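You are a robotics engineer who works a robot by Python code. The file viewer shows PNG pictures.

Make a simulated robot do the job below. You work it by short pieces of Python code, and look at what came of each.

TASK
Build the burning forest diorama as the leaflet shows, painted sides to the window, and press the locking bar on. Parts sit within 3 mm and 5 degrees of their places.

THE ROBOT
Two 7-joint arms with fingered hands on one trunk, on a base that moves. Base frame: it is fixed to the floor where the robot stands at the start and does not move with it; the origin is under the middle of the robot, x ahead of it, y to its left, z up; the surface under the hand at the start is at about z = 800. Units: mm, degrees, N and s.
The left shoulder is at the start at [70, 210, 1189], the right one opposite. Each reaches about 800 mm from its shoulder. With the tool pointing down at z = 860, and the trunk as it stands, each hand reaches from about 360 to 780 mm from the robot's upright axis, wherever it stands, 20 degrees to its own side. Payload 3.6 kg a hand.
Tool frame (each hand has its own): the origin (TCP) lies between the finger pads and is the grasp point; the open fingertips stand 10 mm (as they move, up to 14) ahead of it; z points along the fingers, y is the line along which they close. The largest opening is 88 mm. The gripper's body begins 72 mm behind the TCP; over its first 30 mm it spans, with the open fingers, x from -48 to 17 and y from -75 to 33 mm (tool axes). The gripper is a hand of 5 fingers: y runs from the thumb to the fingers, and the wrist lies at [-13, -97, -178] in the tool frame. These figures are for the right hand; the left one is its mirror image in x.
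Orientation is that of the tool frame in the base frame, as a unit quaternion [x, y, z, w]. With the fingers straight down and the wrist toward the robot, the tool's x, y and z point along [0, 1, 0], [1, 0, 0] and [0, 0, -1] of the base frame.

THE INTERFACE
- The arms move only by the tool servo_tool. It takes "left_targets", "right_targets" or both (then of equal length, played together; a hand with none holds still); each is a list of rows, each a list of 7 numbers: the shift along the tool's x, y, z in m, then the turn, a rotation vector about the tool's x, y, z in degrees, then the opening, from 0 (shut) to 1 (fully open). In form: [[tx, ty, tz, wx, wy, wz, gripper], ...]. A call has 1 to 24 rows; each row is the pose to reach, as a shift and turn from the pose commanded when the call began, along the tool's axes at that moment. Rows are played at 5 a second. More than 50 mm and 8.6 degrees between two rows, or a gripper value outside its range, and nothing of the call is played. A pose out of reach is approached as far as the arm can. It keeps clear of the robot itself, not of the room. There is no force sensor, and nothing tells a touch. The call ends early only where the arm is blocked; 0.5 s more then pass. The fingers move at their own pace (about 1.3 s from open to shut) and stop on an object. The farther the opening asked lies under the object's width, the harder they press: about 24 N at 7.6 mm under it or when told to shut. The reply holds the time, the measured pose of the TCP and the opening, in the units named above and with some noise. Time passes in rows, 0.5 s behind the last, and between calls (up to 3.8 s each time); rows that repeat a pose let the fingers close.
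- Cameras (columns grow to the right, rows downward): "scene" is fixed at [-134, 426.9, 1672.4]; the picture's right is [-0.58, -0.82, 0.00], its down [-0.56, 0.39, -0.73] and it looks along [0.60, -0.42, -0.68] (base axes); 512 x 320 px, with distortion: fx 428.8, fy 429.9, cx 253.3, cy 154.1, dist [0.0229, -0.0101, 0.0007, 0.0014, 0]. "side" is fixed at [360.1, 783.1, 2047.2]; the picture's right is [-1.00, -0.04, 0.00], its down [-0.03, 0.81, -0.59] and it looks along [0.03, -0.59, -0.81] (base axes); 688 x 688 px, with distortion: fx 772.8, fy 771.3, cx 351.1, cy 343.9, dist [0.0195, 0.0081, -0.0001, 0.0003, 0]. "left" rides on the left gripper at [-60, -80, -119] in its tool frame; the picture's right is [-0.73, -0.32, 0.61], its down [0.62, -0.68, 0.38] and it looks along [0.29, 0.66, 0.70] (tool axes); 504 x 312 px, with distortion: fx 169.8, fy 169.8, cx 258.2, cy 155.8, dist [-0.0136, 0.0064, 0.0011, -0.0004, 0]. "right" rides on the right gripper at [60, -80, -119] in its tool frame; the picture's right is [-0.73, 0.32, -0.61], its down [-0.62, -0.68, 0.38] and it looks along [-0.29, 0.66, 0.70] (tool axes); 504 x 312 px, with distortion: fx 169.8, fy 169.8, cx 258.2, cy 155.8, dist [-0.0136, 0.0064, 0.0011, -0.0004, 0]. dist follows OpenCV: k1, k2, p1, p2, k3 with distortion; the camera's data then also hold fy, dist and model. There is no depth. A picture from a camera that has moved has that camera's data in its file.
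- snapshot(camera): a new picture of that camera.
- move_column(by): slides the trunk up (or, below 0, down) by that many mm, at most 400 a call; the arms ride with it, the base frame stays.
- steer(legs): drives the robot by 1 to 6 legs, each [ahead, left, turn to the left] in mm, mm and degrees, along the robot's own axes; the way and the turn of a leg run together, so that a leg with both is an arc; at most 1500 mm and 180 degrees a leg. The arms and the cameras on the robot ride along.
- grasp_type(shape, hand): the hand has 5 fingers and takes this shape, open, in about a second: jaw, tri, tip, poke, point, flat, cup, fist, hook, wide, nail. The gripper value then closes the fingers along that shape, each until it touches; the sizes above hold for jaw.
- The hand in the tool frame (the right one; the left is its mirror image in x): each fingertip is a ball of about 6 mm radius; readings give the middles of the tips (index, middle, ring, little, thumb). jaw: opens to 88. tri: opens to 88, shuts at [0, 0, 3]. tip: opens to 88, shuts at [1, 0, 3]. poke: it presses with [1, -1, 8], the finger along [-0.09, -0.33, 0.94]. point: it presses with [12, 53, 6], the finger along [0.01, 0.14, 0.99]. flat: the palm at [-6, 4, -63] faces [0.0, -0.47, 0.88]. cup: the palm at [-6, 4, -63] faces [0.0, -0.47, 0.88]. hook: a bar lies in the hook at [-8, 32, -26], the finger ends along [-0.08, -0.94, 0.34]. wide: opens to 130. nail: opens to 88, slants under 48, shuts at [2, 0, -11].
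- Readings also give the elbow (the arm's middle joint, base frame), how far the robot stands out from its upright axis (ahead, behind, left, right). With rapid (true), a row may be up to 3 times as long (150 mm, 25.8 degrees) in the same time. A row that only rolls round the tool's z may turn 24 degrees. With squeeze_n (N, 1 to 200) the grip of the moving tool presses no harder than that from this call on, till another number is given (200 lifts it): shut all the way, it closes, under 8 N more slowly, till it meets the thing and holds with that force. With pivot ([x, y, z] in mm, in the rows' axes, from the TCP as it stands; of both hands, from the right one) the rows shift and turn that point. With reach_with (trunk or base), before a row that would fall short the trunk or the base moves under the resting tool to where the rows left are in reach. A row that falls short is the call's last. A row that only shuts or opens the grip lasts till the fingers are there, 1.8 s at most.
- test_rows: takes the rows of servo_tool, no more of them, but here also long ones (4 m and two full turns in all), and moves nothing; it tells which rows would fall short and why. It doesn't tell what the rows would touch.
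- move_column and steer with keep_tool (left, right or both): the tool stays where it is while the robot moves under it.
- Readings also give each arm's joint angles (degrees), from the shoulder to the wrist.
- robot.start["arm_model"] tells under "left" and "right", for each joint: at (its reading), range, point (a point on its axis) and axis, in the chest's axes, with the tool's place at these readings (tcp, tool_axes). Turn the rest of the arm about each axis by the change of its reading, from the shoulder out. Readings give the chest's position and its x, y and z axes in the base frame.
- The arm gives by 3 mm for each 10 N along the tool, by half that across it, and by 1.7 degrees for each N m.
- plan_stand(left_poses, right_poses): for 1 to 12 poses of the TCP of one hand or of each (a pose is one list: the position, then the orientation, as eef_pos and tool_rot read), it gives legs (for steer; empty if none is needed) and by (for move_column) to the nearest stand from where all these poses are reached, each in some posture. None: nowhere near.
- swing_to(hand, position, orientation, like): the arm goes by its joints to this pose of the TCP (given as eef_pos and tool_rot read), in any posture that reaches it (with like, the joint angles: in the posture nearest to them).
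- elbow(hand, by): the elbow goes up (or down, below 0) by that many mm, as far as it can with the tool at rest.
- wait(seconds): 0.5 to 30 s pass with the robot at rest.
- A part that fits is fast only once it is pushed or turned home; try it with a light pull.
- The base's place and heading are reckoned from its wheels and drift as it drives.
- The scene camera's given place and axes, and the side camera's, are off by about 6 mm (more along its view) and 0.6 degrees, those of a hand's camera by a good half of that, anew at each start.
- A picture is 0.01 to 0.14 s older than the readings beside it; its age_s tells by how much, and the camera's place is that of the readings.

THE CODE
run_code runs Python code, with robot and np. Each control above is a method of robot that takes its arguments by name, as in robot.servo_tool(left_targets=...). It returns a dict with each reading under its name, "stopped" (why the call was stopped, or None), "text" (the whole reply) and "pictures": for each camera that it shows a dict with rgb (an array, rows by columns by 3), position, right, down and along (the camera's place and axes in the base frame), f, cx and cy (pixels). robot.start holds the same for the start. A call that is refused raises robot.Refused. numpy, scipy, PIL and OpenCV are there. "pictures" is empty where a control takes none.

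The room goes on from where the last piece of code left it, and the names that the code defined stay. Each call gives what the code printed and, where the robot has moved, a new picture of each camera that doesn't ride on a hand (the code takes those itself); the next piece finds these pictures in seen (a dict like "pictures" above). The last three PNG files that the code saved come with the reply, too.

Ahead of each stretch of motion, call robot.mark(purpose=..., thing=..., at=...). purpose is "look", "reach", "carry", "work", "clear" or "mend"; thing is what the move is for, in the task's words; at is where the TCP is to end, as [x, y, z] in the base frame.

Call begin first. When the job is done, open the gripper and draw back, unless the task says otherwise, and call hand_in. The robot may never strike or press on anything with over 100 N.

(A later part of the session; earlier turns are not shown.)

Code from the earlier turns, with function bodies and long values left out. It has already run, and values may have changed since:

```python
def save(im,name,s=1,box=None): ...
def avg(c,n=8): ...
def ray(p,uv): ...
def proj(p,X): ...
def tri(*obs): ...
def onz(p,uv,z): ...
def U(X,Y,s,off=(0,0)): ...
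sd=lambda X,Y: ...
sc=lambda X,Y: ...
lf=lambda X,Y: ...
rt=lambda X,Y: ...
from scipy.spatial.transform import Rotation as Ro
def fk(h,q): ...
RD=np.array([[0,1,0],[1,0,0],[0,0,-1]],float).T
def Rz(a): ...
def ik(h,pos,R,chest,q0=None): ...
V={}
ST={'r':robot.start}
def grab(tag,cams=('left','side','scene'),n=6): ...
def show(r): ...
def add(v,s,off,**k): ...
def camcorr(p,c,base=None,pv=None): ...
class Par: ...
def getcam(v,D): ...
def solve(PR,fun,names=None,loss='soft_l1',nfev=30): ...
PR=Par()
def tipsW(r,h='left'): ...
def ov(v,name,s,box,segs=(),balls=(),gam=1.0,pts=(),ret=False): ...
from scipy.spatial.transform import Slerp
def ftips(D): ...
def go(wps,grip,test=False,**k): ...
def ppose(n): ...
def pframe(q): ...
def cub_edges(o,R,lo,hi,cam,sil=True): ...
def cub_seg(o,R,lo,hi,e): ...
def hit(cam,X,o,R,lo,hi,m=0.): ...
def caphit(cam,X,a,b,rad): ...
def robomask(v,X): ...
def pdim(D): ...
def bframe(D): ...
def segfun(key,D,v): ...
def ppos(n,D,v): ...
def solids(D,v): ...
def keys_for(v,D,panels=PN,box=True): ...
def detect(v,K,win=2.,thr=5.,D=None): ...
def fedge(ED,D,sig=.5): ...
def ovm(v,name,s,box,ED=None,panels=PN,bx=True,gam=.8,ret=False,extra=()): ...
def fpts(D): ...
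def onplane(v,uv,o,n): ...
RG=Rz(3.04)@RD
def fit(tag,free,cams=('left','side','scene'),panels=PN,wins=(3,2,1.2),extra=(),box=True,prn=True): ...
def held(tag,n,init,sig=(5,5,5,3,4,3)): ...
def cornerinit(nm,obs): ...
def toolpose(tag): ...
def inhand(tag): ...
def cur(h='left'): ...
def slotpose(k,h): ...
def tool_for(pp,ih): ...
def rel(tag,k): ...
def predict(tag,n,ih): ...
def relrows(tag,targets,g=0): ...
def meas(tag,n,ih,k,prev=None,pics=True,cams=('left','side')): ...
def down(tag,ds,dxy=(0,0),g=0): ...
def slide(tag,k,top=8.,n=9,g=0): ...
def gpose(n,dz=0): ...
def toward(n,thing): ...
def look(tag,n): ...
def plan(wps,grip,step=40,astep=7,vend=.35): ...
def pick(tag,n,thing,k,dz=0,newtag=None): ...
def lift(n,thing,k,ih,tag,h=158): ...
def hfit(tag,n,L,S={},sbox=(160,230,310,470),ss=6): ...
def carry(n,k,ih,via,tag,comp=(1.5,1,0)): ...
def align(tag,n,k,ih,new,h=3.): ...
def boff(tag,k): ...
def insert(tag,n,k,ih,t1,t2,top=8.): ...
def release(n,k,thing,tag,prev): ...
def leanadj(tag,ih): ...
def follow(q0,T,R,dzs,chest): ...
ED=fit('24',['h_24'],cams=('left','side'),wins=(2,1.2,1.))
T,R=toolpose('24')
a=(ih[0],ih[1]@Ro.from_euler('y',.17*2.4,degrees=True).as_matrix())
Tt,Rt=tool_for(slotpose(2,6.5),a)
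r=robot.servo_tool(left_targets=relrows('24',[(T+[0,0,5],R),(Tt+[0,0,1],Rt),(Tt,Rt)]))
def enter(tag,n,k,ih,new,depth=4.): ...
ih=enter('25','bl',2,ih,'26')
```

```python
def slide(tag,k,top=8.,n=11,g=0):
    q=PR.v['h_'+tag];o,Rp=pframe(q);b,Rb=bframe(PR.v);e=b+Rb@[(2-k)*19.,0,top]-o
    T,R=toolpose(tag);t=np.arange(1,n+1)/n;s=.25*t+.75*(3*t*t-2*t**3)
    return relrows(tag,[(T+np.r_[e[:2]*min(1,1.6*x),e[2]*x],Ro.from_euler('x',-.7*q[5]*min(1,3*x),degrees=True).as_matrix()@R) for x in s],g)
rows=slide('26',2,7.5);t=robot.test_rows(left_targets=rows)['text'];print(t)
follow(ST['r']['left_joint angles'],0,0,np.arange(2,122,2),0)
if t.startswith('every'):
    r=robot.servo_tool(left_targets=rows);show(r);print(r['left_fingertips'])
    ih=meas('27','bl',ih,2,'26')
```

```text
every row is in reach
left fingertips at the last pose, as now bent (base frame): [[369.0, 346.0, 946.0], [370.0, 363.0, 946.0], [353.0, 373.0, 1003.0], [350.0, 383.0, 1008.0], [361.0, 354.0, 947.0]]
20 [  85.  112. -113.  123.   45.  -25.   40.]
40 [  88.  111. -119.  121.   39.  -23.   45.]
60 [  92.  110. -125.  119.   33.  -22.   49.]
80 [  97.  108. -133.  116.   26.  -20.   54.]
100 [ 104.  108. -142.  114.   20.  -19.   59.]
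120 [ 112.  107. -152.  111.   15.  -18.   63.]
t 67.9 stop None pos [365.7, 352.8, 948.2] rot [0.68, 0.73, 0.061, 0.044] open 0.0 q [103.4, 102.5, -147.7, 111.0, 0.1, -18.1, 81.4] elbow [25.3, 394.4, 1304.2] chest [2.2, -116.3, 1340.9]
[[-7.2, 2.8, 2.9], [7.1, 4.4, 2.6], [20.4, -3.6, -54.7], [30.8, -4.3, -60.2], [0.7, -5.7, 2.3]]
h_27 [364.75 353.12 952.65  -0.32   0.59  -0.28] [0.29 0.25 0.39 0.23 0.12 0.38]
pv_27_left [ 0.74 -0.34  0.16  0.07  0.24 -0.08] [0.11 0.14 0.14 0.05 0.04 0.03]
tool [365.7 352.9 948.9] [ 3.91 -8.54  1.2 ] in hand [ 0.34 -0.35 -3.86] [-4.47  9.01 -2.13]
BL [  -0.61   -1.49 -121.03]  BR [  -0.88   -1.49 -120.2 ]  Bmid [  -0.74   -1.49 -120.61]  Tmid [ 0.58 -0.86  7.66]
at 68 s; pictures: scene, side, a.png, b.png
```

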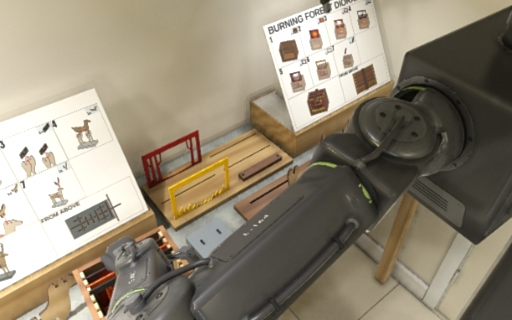

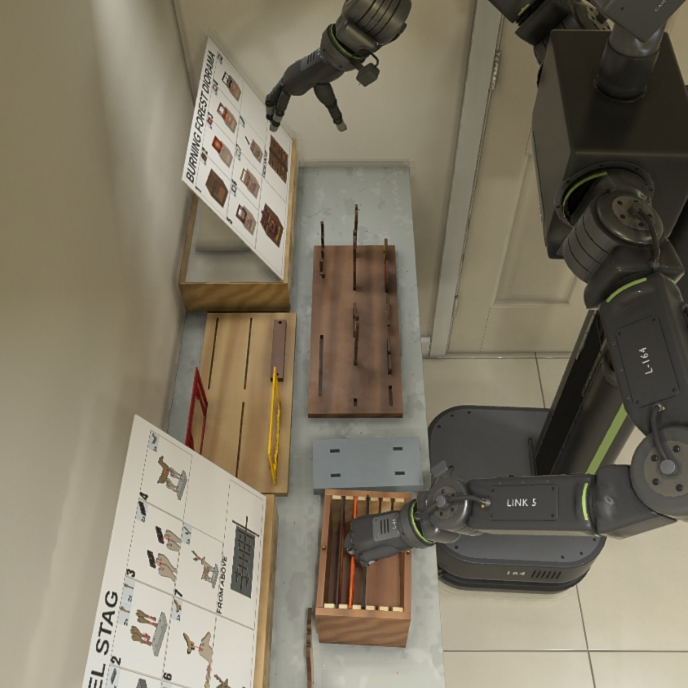

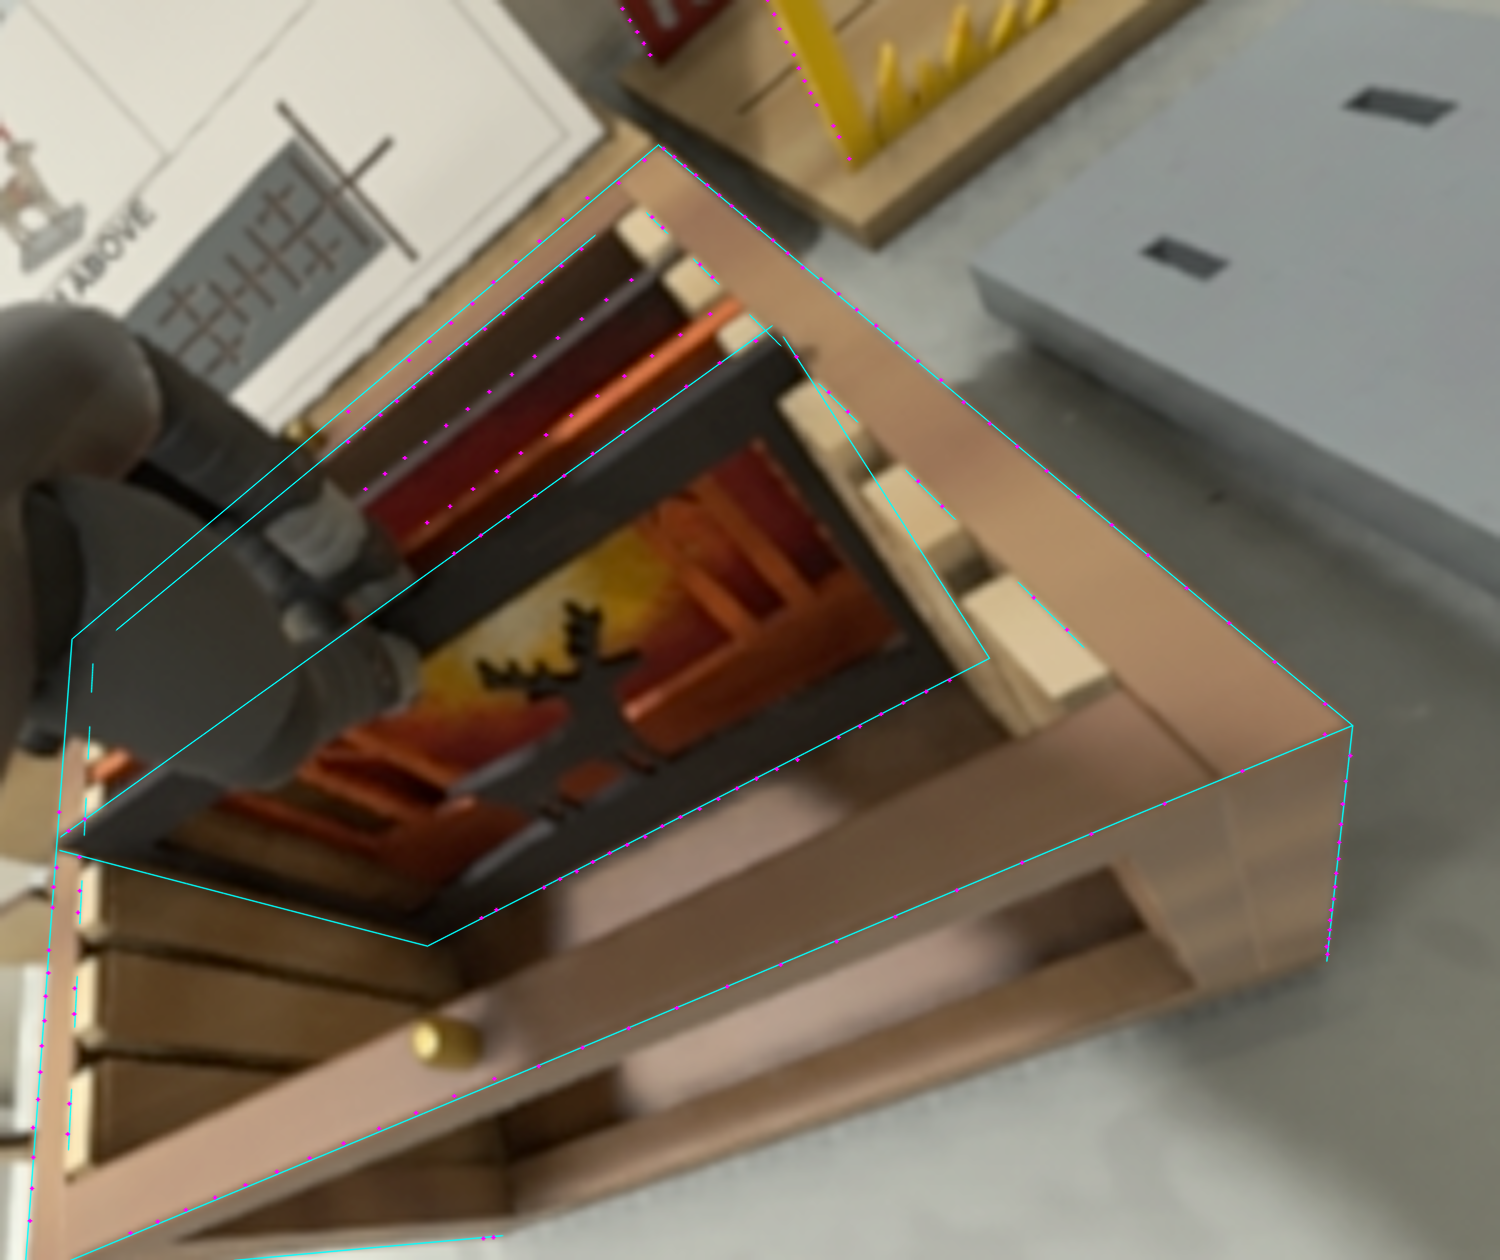

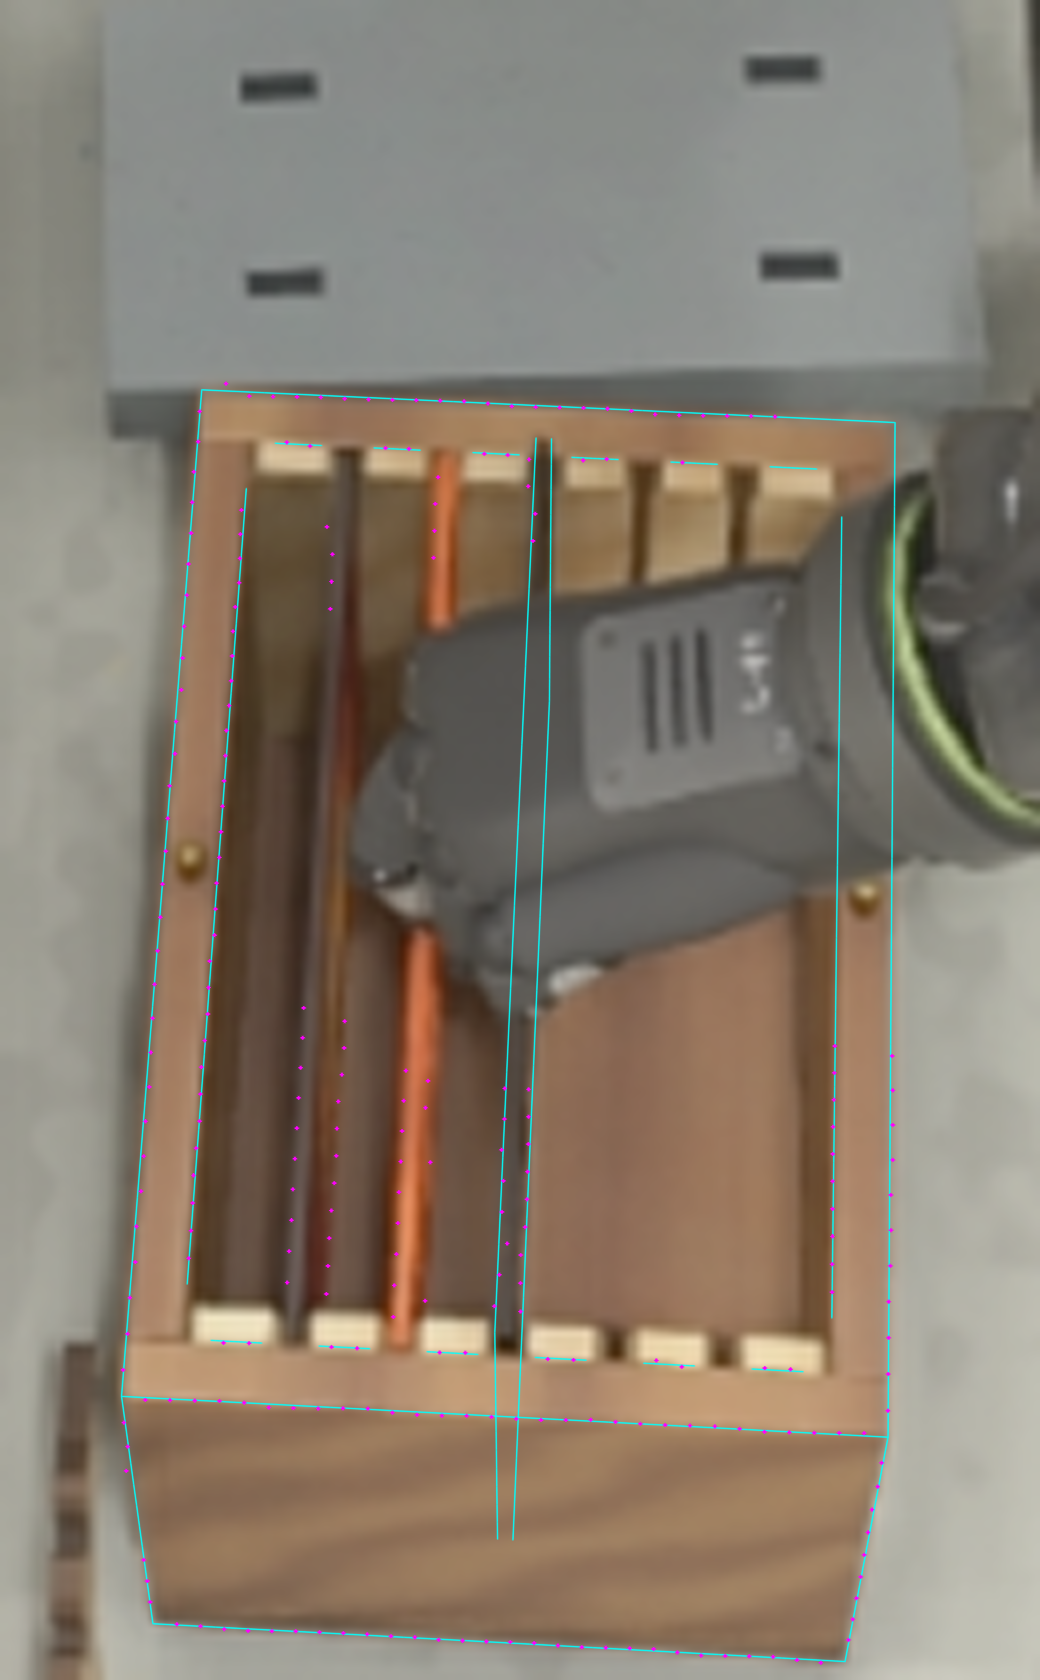

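```python
z=release('bl',2,'black stag panel','28','27');print(z)
def jac(q):
    p,Rr,_=fk('left',q);J=np.zeros((6,7))
    for j in range(7):
        d=np.zeros(7);d[j]=.01;p2,R2,_=fk('left',q+d);J[:,j]=np.r_[p2-p,Ro.from_matrix(R2@Rr.T).as_rotvec()*200]/.01
    return p,Rr,J
def sim(q,poses,chest):
    q=np.array(q,float)
    for T,R in poses:
        p0,R0,_=fk('left',q);n=int(np.linalg.norm(T-chest-p0)/15)+3;S=Slerp([0,1],Ro.from_matrix([R0,R]))
        for t in list(np.arange(1,n+1)/n)+[1]:
            p,Rr,J=jac(q);q=q+np.linalg.pinv(J)@np.r_[p0+(T-chest-p0)*t-p,Ro.from_matrix(S(t).as_matrix()@Rr.T).as_rotvec()*200]
        print('  ',np.round(T),q.round(0),(fk('left',q)[2][3]+chest).round(0))
    return q
def elb(q,dz):
    q=np.array(q,float);p0,R0,pts=fk('left',q);z0=pts[3][2]
    for i in range(200):
        p,Rr,J=jac(q);N=np.linalg.svd(J)[2][-1];z=fk('left',q)[2][3][2];s=np.sign(fk('left',q+.1*N)[2][3][2]-z)
        if abs(z0+dz-z)<2: break
        q=q+np.linalg.pinv(J)@np.r_[p0-p,Ro.from_matrix(R0@Rr.T).as_rotvec()*200]+N*s*np.sign(z0+dz-z)
    return q
ch=np.array([3,-117,1339.]);A=lambda *x:np.array(x,float);Rt8=Ro.from_euler('y',-8,degrees=True).as_matrix()@RD
q=sim(ST['r']['left_joint angles'],[(A(368,345,990),Rt8),(A(490,235,1020),RG),(A(665,118,931),RG)],ch)
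for dz in(0,-40,-80):
    print('elbow',dz);q1=elb(q,dz)
    q2=sim(q1,[(A(665,118,1089),RG),(A(490,200,1095),Rt8),(A(346,354,1077),Rt8),(A(346,354,949),Rt8),(A(350,345,990),Rt8),(A(530,112,931),RG),(A(530,112,1089),RG),(A(327,354,1077),Rt8),(A(327,354,949),Rt8)],ch)
```

```text
t 68.9 stop None pos [366.1, 352.9, 948.2] rot [0.68, 0.73, 0.061, 0.044] open 7.8 q [103.4, 102.4, -147.7, 110.9, 0.0, -18.1, 81.6] elbow [25.9, 394.1, 1301.8] chest [2.4, -116.4, 1340.9]
[[-8.2, 6.3, 3.2], [7.1, 7.0, 2.2], [20.4, -3.6, -54.7], [30.8, -4.3, -60.2], [0.0, -9.1, 0.9]]
d_bl [364.54 353.98 944.01  -0.46   0.33  -0.24] [0.22 0.7  0.43 0.17 0.1  0.36]
pv_28_left [ 0.81 -0.2   0.17  0.05  0.24 -0.1 ] [0.12 0.14 0.15 0.05 0.04 0.03]
-0.9869097933376452
   [368. 345. 990.] [  80.  104. -121.  115.   22.  -15.   62.] [  20.  396. 1333.]
   [ 490.  235. 1020.] [  85.   76. -111.  112.   42.  -43.   63.] [ 168.  384. 1321.]
   [665. 118. 931.] [  74.   31. -110.   59.   55.  -33.   60.] [ 335.  226. 1256.]
elbow 0
   [ 665.  118. 1089.] [  92.   40. -107.   77.   65.  -49.   54.] [ 323.  269. 1340.]
   [ 490.  200. 1095.] [  94.   80. -111.  124.   39.  -48.   66.] [ 149.  390. 1335.]
   [ 346.  354. 1077.] [  83.  118. -106.  124.   66.  -25.   18.] [ -47.  377. 1346.]
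   [346. 354. 949.] [ 110.  111. -149.  110.   33.  -14.   40.] [ -11.  384. 1284.]
   [350. 345. 990.] [  99.  112. -134.  117.   40.  -18.   36.] [ -19.  385. 1305.]
   [530. 112. 931.] [ 198.  145. -211.  100.   17.  -66.   38.] [ 174.  255. 1100.]
   [ 530.  112. 1089.] [ 210.  141. -206.  115.   29.  -91.   37.] [ 219.  274. 1140.]
   [ 327.  354. 1077.] [ 132.  138. -126.  126.   67.  -59.   -6.] [ -76.  314. 1184.]
   [327. 354. 949.] [ 137.  144. -145.  112.   60.  -43.  -17.] [ -73.  287. 1149.]
elbow -40
   [ 665.  118. 1089.] [ 77.  41. -82.  77.  55. -59.  47.] [ 315.  272. 1287.]
   [ 490.  200. 1095.] [ 68.  81. -83. 124.  40. -51.  61.] [ 144.  390. 1314.]
   [ 346.  354. 1077.] [ 54. 116. -88. 124.  53. -14.  39.] [ -17.  380. 1404.]
   [346. 354. 949.] [ 101.  106. -144.  110.   13.  -12.   64.] [   6.  391. 1304.]
   [350. 345. 990.] [  84.  107. -124.  117.   24.  -15.   57.] [  -0.  392. 1331.]
   [530. 112. 931.] [  87.   44. -131.  100.   26.  -43.  102.] [ 304.  290. 1309.]
   [ 530.  112. 1089.] [ 113.   52. -133.  115.   50.  -50.   85.] [ 268.  320. 1402.]
   [ 327.  354. 1077.] [ 111.  129. -120.  126.   70.  -42.    2.] [ -85.  347. 1265.]
   [327. 354. 949.] [ 122.  126. -149.  112.   57.  -24.    3.] [ -61.  348. 1229.]
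elbow -80
   [ 665.  118. 1089.] [ 62.  37. -57.  77.  43. -69.  38.] [ 308.  257. 1233.]
   [ 490.  200. 1095.] [ 40.  79. -52. 124.  41. -55.  56.] [ 137.  388. 1288.]
   [ 346.  354. 1077.] [ 38. 117. -78. 124.  27.  -9.  69.] [   6.  378. 1433.]
   [346. 354. 949.] [  88.  103. -135.  110.   -9.  -11.   90.] [  23.  396. 1321.]
   [350. 345. 990.] [  68.  105. -112.  117.    7.  -13.   78.] [  16.  395. 1350.]
   [530. 112. 931.] [  71.   51. -108.  100.   27.  -49.   86.] [ 272.  311. 1261.]
   [ 530.  112. 1089.] [  90.   59. -104.  115.   48.  -62.   73.] [ 252.  340. 1333.]
   [ 327.  354. 1077.] [  75.  120. -103.  126.   66.  -21.   18.] [ -58.  371. 1366.]
   [327. 354. 949.] [ 106.  114. -146.  112.   34.  -13.   37.] [ -29.  379. 1285.]
at 69 s; pictures: scene, side, c.png
```

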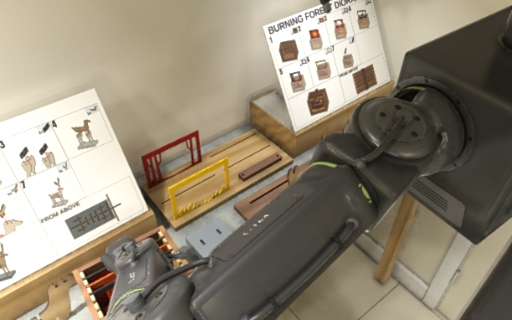

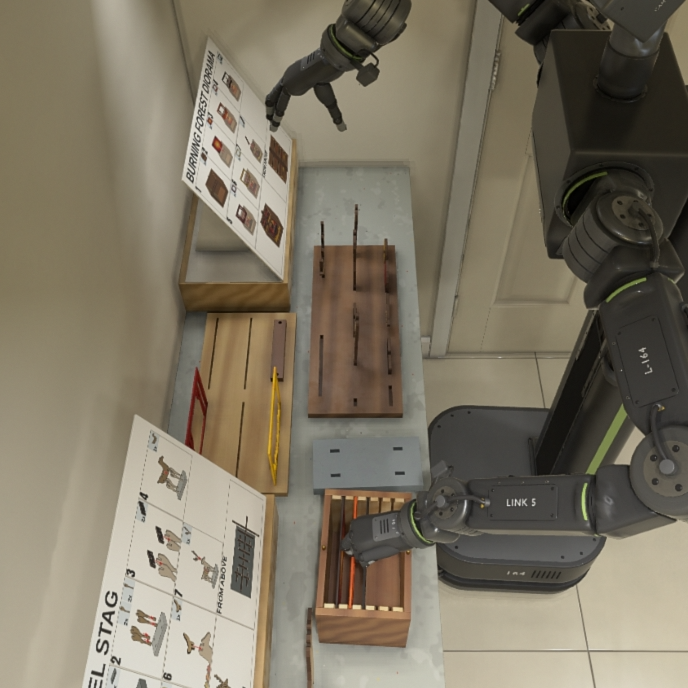

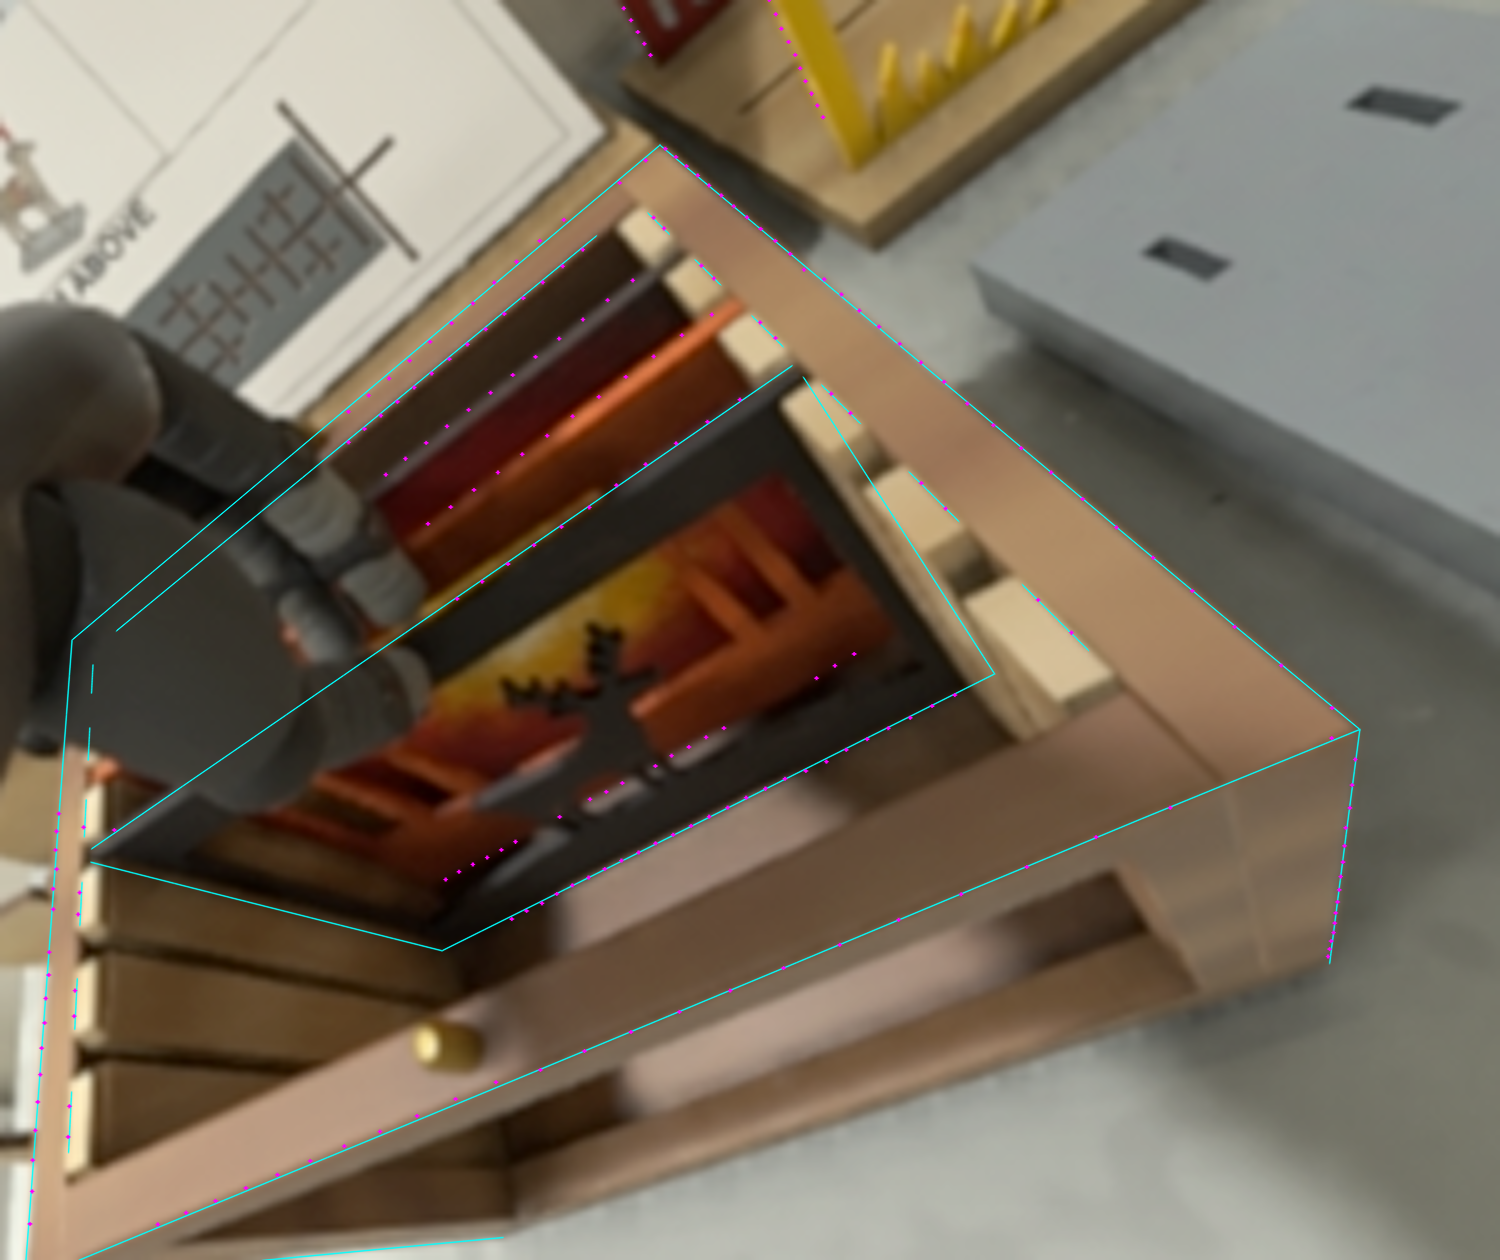

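```python
def toward(n,thing,mid=None):
    T,R=cur();G,RGn=gpose(n,24)
    robot.mark(purpose='reach',thing=thing,at=list(gpose(n)[0]))
    if mid is None: mid=.5*(T+G);mid[2]=1015;mid[0]-=30;mid[1]-=25
    wps=[(T+[0,0,14],R),(T+[6,-14,42],R),(mid,RGn),(G+[-10,6,30],RGn),(G,RGn)]
    rows=plan(wps,(.07,.3),step=40,vend=.15)
    for i in range(len(rows)): rows[i][6]=float(np.clip(.07+.05*(i-2),.07,.3))
    t=robot.test_rows(left_targets=rows)['text'];print(len(rows),t[:200],mid)
    if t.startswith('every'):
        r=robot.servo_tool(left_targets=rows);show(r)
toward('red','dark red tree panel')
q=ST['r']['left_joint angles']
for dz in(-70,-90,-110):
    print('elbow',dz);q1=elb(q,dz);print(q1.round(0))
    q2=sim(q1,[(A(665,118,1089),RG),(A(490,200,1095),Rt8),(A(346,354,1077),Rt8),(A(346,354,949),Rt8),(A(350,345,990),Rt8),(A(530,112,931),RG),(A(530,112,1089),RG),(A(327,354,1077),Rt8),(A(327,354,949),Rt8)],ch)
```

```text
15 every row is in reach
left fingertips at the last pose, as now bent (base frame): [[673.0, 113.0, 950.0], [673.0, 128.0, 950.0], [662.0, 141.0, 1008.0], [661.0, 151.0, 1013.0], [657.0, 120.0, 952.0]] [ 485.52214173  210.86390749 1015.        ]
t 72.7 stop None pos [665.7, 120.7, 952.8] rot [0.686, 0.727, -0.001, -0.002] open 27.1 q [78.9, 32.7, -112.9, 63.6, 56.6, -34.4, 61.9] elbow [332.7, 233.7, 1273.3] chest [3.2, -117.4, 1339.1]
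elbow -70
[ 59.  34. -74.  64.  42. -48.  45.]
   [ 665.  118. 1089.] [ 70.  40. -70.  77.  50. -64.  43.] [ 312.  267. 1262.]
   [ 490.  200. 1095.] [ 55.  80. -69. 124.  40. -53.  59.] [ 141.  390. 1304.]
   [ 346.  354. 1077.] [ 45. 116. -82. 124.  42. -10.  52.] [  -4.  380. 1420.]
   [346. 354. 949.] [  96.  105. -141.  110.    3.  -11.   75.] [  13.  393. 1311.]
   [350. 345. 990.] [  77.  106. -119.  117.   16.  -14.   67.] [   7.  394. 1340.]
   [530. 112. 931.] [  80.   48. -121.  100.   27.  -46.   94.] [ 290.  302. 1287.]
   [ 530.  112. 1089.] [ 103.   56. -120.  115.   50.  -56.   79.] [ 260.  333. 1368.]
   [ 327.  354. 1077.] [  95.  124. -113.  126.   70.  -31.    9.] [ -76.  362. 1316.]
   [327. 354. 949.] [ 113.  119. -148.  112.   47.  -17.   20.] [ -43.  369. 1266.]
elbow -90
[ 54.  32. -63.  64.  37. -51.  39.]
   [ 665.  118. 1089.] [ 63.  37. -59.  77.  44. -68.  38.] [ 309.  259. 1237.]
   [ 490.  200. 1095.] [ 42.  79. -55. 124.  40. -55.  56.] [ 138.  389. 1291.]
   [ 346.  354. 1077.] [ 39. 117. -78. 124.  29.  -9.  67.] [   4.  379. 1431.]
   [346. 354. 949.] [  89.  103. -136.  110.   -7.  -11.   88.] [  21.  395. 1320.]
   [350. 345. 990.] [  69.  105. -113.  117.    8.  -13.   76.] [  15.  395. 1348.]
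   [530. 112. 931.] [  72.   50. -110.  100.   27.  -48.   87.] [ 274.  310. 1265.]
   [ 530.  112. 1089.] [  92.   59. -106.  115.   48.  -61.   73.] [ 253.  340. 1337.]
   [ 327.  354. 1077.] [  78.  121. -105.  126.   67.  -22.   17.] [ -61.  370. 1360.]
   [327. 354. 949.] [ 107.  115. -146.  112.   36.  -13.   35.] [ -30.  378. 1283.]
elbow -110
[ 48.  29. -51.  64.  32. -54.  33.]
   [ 665.  118. 1089.] [ 57.  34. -47.  77.  38. -72.  33.] [ 306.  244. 1212.]
   [ 490.  200. 1095.] [ 26.  76. -36. 124.  41. -58.  52.] [ 133.  385. 1267.]
   [ 346.  354. 1077.] [ 34. 117. -75. 124.  15.  -8.  82.] [  12.  377. 1440.]
   [346. 354. 949.] [  79.  101. -128.  110.  -20.  -12.  103.] [  32.  397. 1329.]
   [350. 345. 990.] [  61.  104. -106.  117.   -1.  -13.   87.] [  23.  396. 1357.]
   [530. 112. 931.] [ 63.  52. -97. 100.  26. -51.  79.] [ 258.  315. 1240.]
   [ 530.  112. 1089.] [ 80.  60. -91. 115.  47. -66.  69.] [ 247.  342. 1307.]
   [ 327.  354. 1077.] [ 62. 119. -95. 126.  59. -15.  29.] [ -40.  374. 1397.]
   [327. 354. 949.] [ 103.  112. -145.  112.   25.  -12.   48.] [ -21.  383. 1295.]
at 73 s; pictures: scene, side
```

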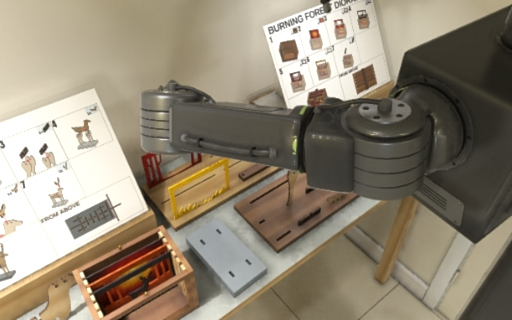

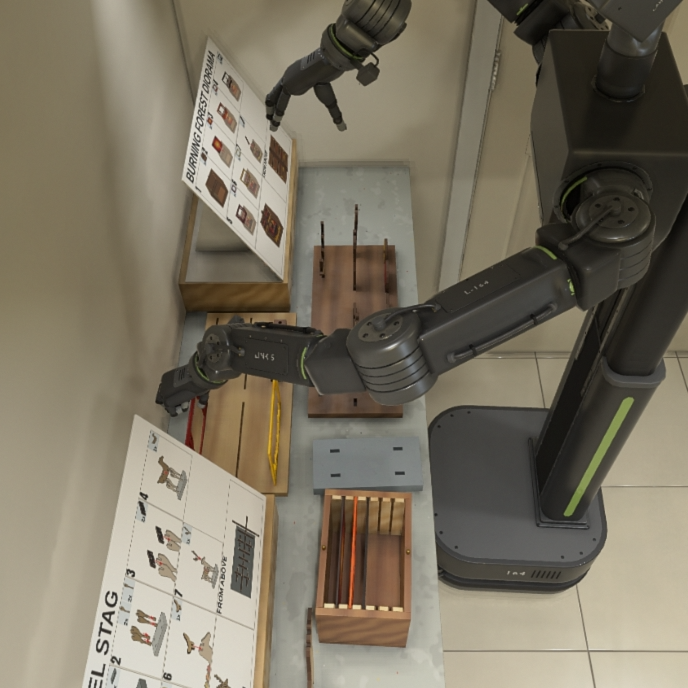

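```python
r=robot.elbow(hand='left',by=-110);show(r)
look('29','red')
```

```text
t 74.5 stop None pos [665.6, 121.0, 952.7] rot [0.686, 0.727, -0.001, -0.002] open 27.1 q [48.6, 29.0, -51.4, 63.6, 32.4, -54.2, 33.7] elbow [291.9, 220.0, 1171.8] chest [3.2, -117.4, 1338.8]
pv_29_left [-0.92 -0.53 -0.88 -0.05 -0.02  0.  ] [0.72 0.71 0.64 0.16 0.19 0.17]
to grasp [ -0.93  -2.51 -21.23] [-0.02 -0.22 -0.39]
at 74 s; pictures: scene, side, a.png
```

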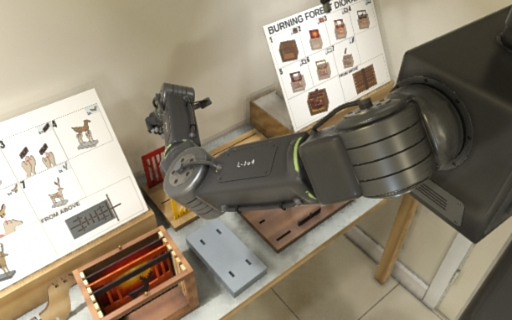

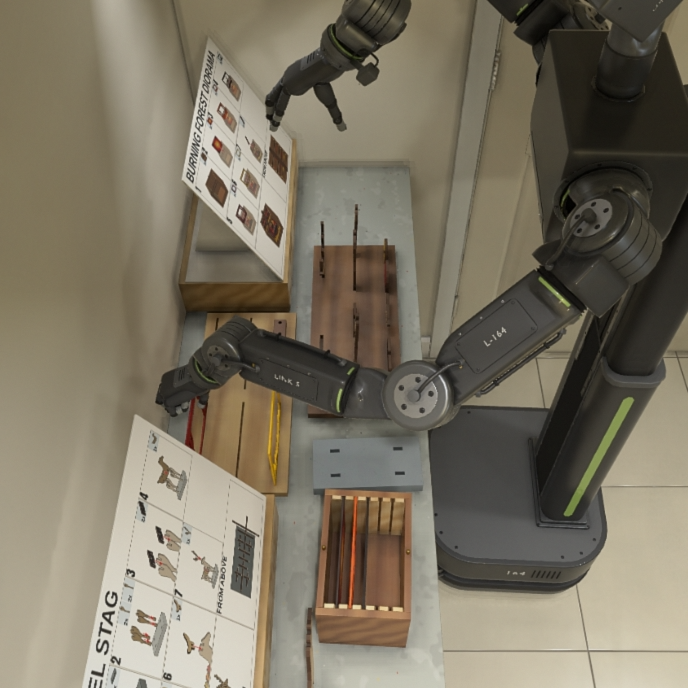

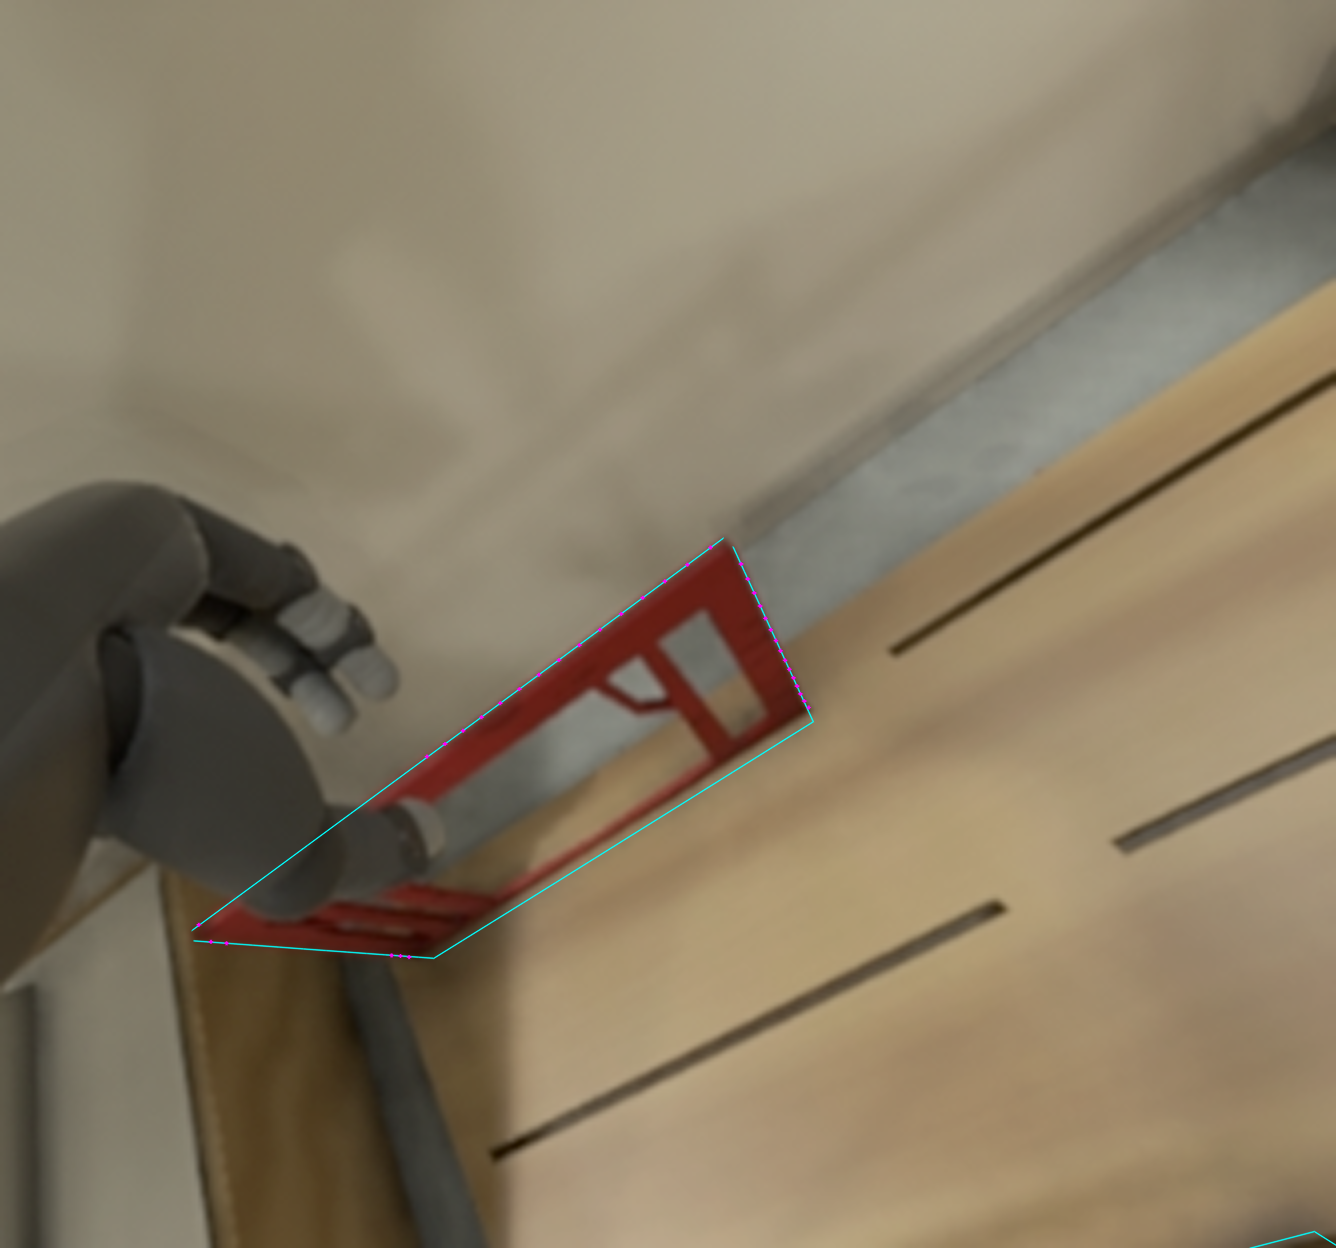

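```python
ih=pick('29','red','dark red tree panel',3,-.2,'30')
if -5.5<ih[0][2]<-1.5: lift('red','dark red tree panel',3,ih,'31',160)
save(V['31_side'],'b.png',6,(150,300,300,500))
```

```text
t 75.4 stop None pos [665.3, 117.8, 931.7] rot [0.689, 0.725, -0.001, -0.002] open 27.1 q [47.7, 27.5, -51.8, 60.2, 31.9, -51.0, 32.9] elbow [293.1, 211.1, 1163.6] chest [3.2, -117.5, 1338.8]
t 77.7 stop None pos [665.3, 117.7, 931.6] rot [0.689, 0.725, -0.001, -0.002] open 0.0 q [47.6, 27.5, -51.8, 60.2, 31.8, -50.9, 32.9] elbow [293.1, 211.1, 1163.6] chest [3.1, -117.5, 1338.8]
[[-8.1, 4.3, 3.1], [7.0, 3.9, 2.3], [21.0, -6.1, -50.7], [29.4, -7.3, -56.2], [-1.0, -5.0, 1.3]]
h_30 [664.56 118.45 933.75   2.98  -0.59   0.12] [0.42 0.43 0.44 0.34 0.65 0.23]
pv_30_left [ 0.17 -0.22 -1.22 -0.01 -0.02 -0.02] [0.81 0.78 0.84 0.21 0.27 0.26]
tool [665.6 118.6 930.9] [ 2.88  0.18 -0.04] in hand [-0.14 -1.08 -2.88] [ 0.1  -0.76  0.16]
t 80.1 stop None pos [664.9, 119.7, 1090.9] rot [0.689, 0.725, -0.001, -0.002] open 0.0 q [56.9, 33.9, -46.3, 78.2, 38.1, -73.4, 32.5] elbow [301.0, 245.8, 1211.2] chest [3.3, -117.4, 1338.8]
[[-6.0, 4.8, 2.6], [7.0, 3.9, 2.3], [20.7, -4.2, -54.3], [30.8, -5.2, -59.2], [-0.4, -5.3, 1.0]]
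at 80 s; pictures: scene, side, c.png, a.png, b.png
```

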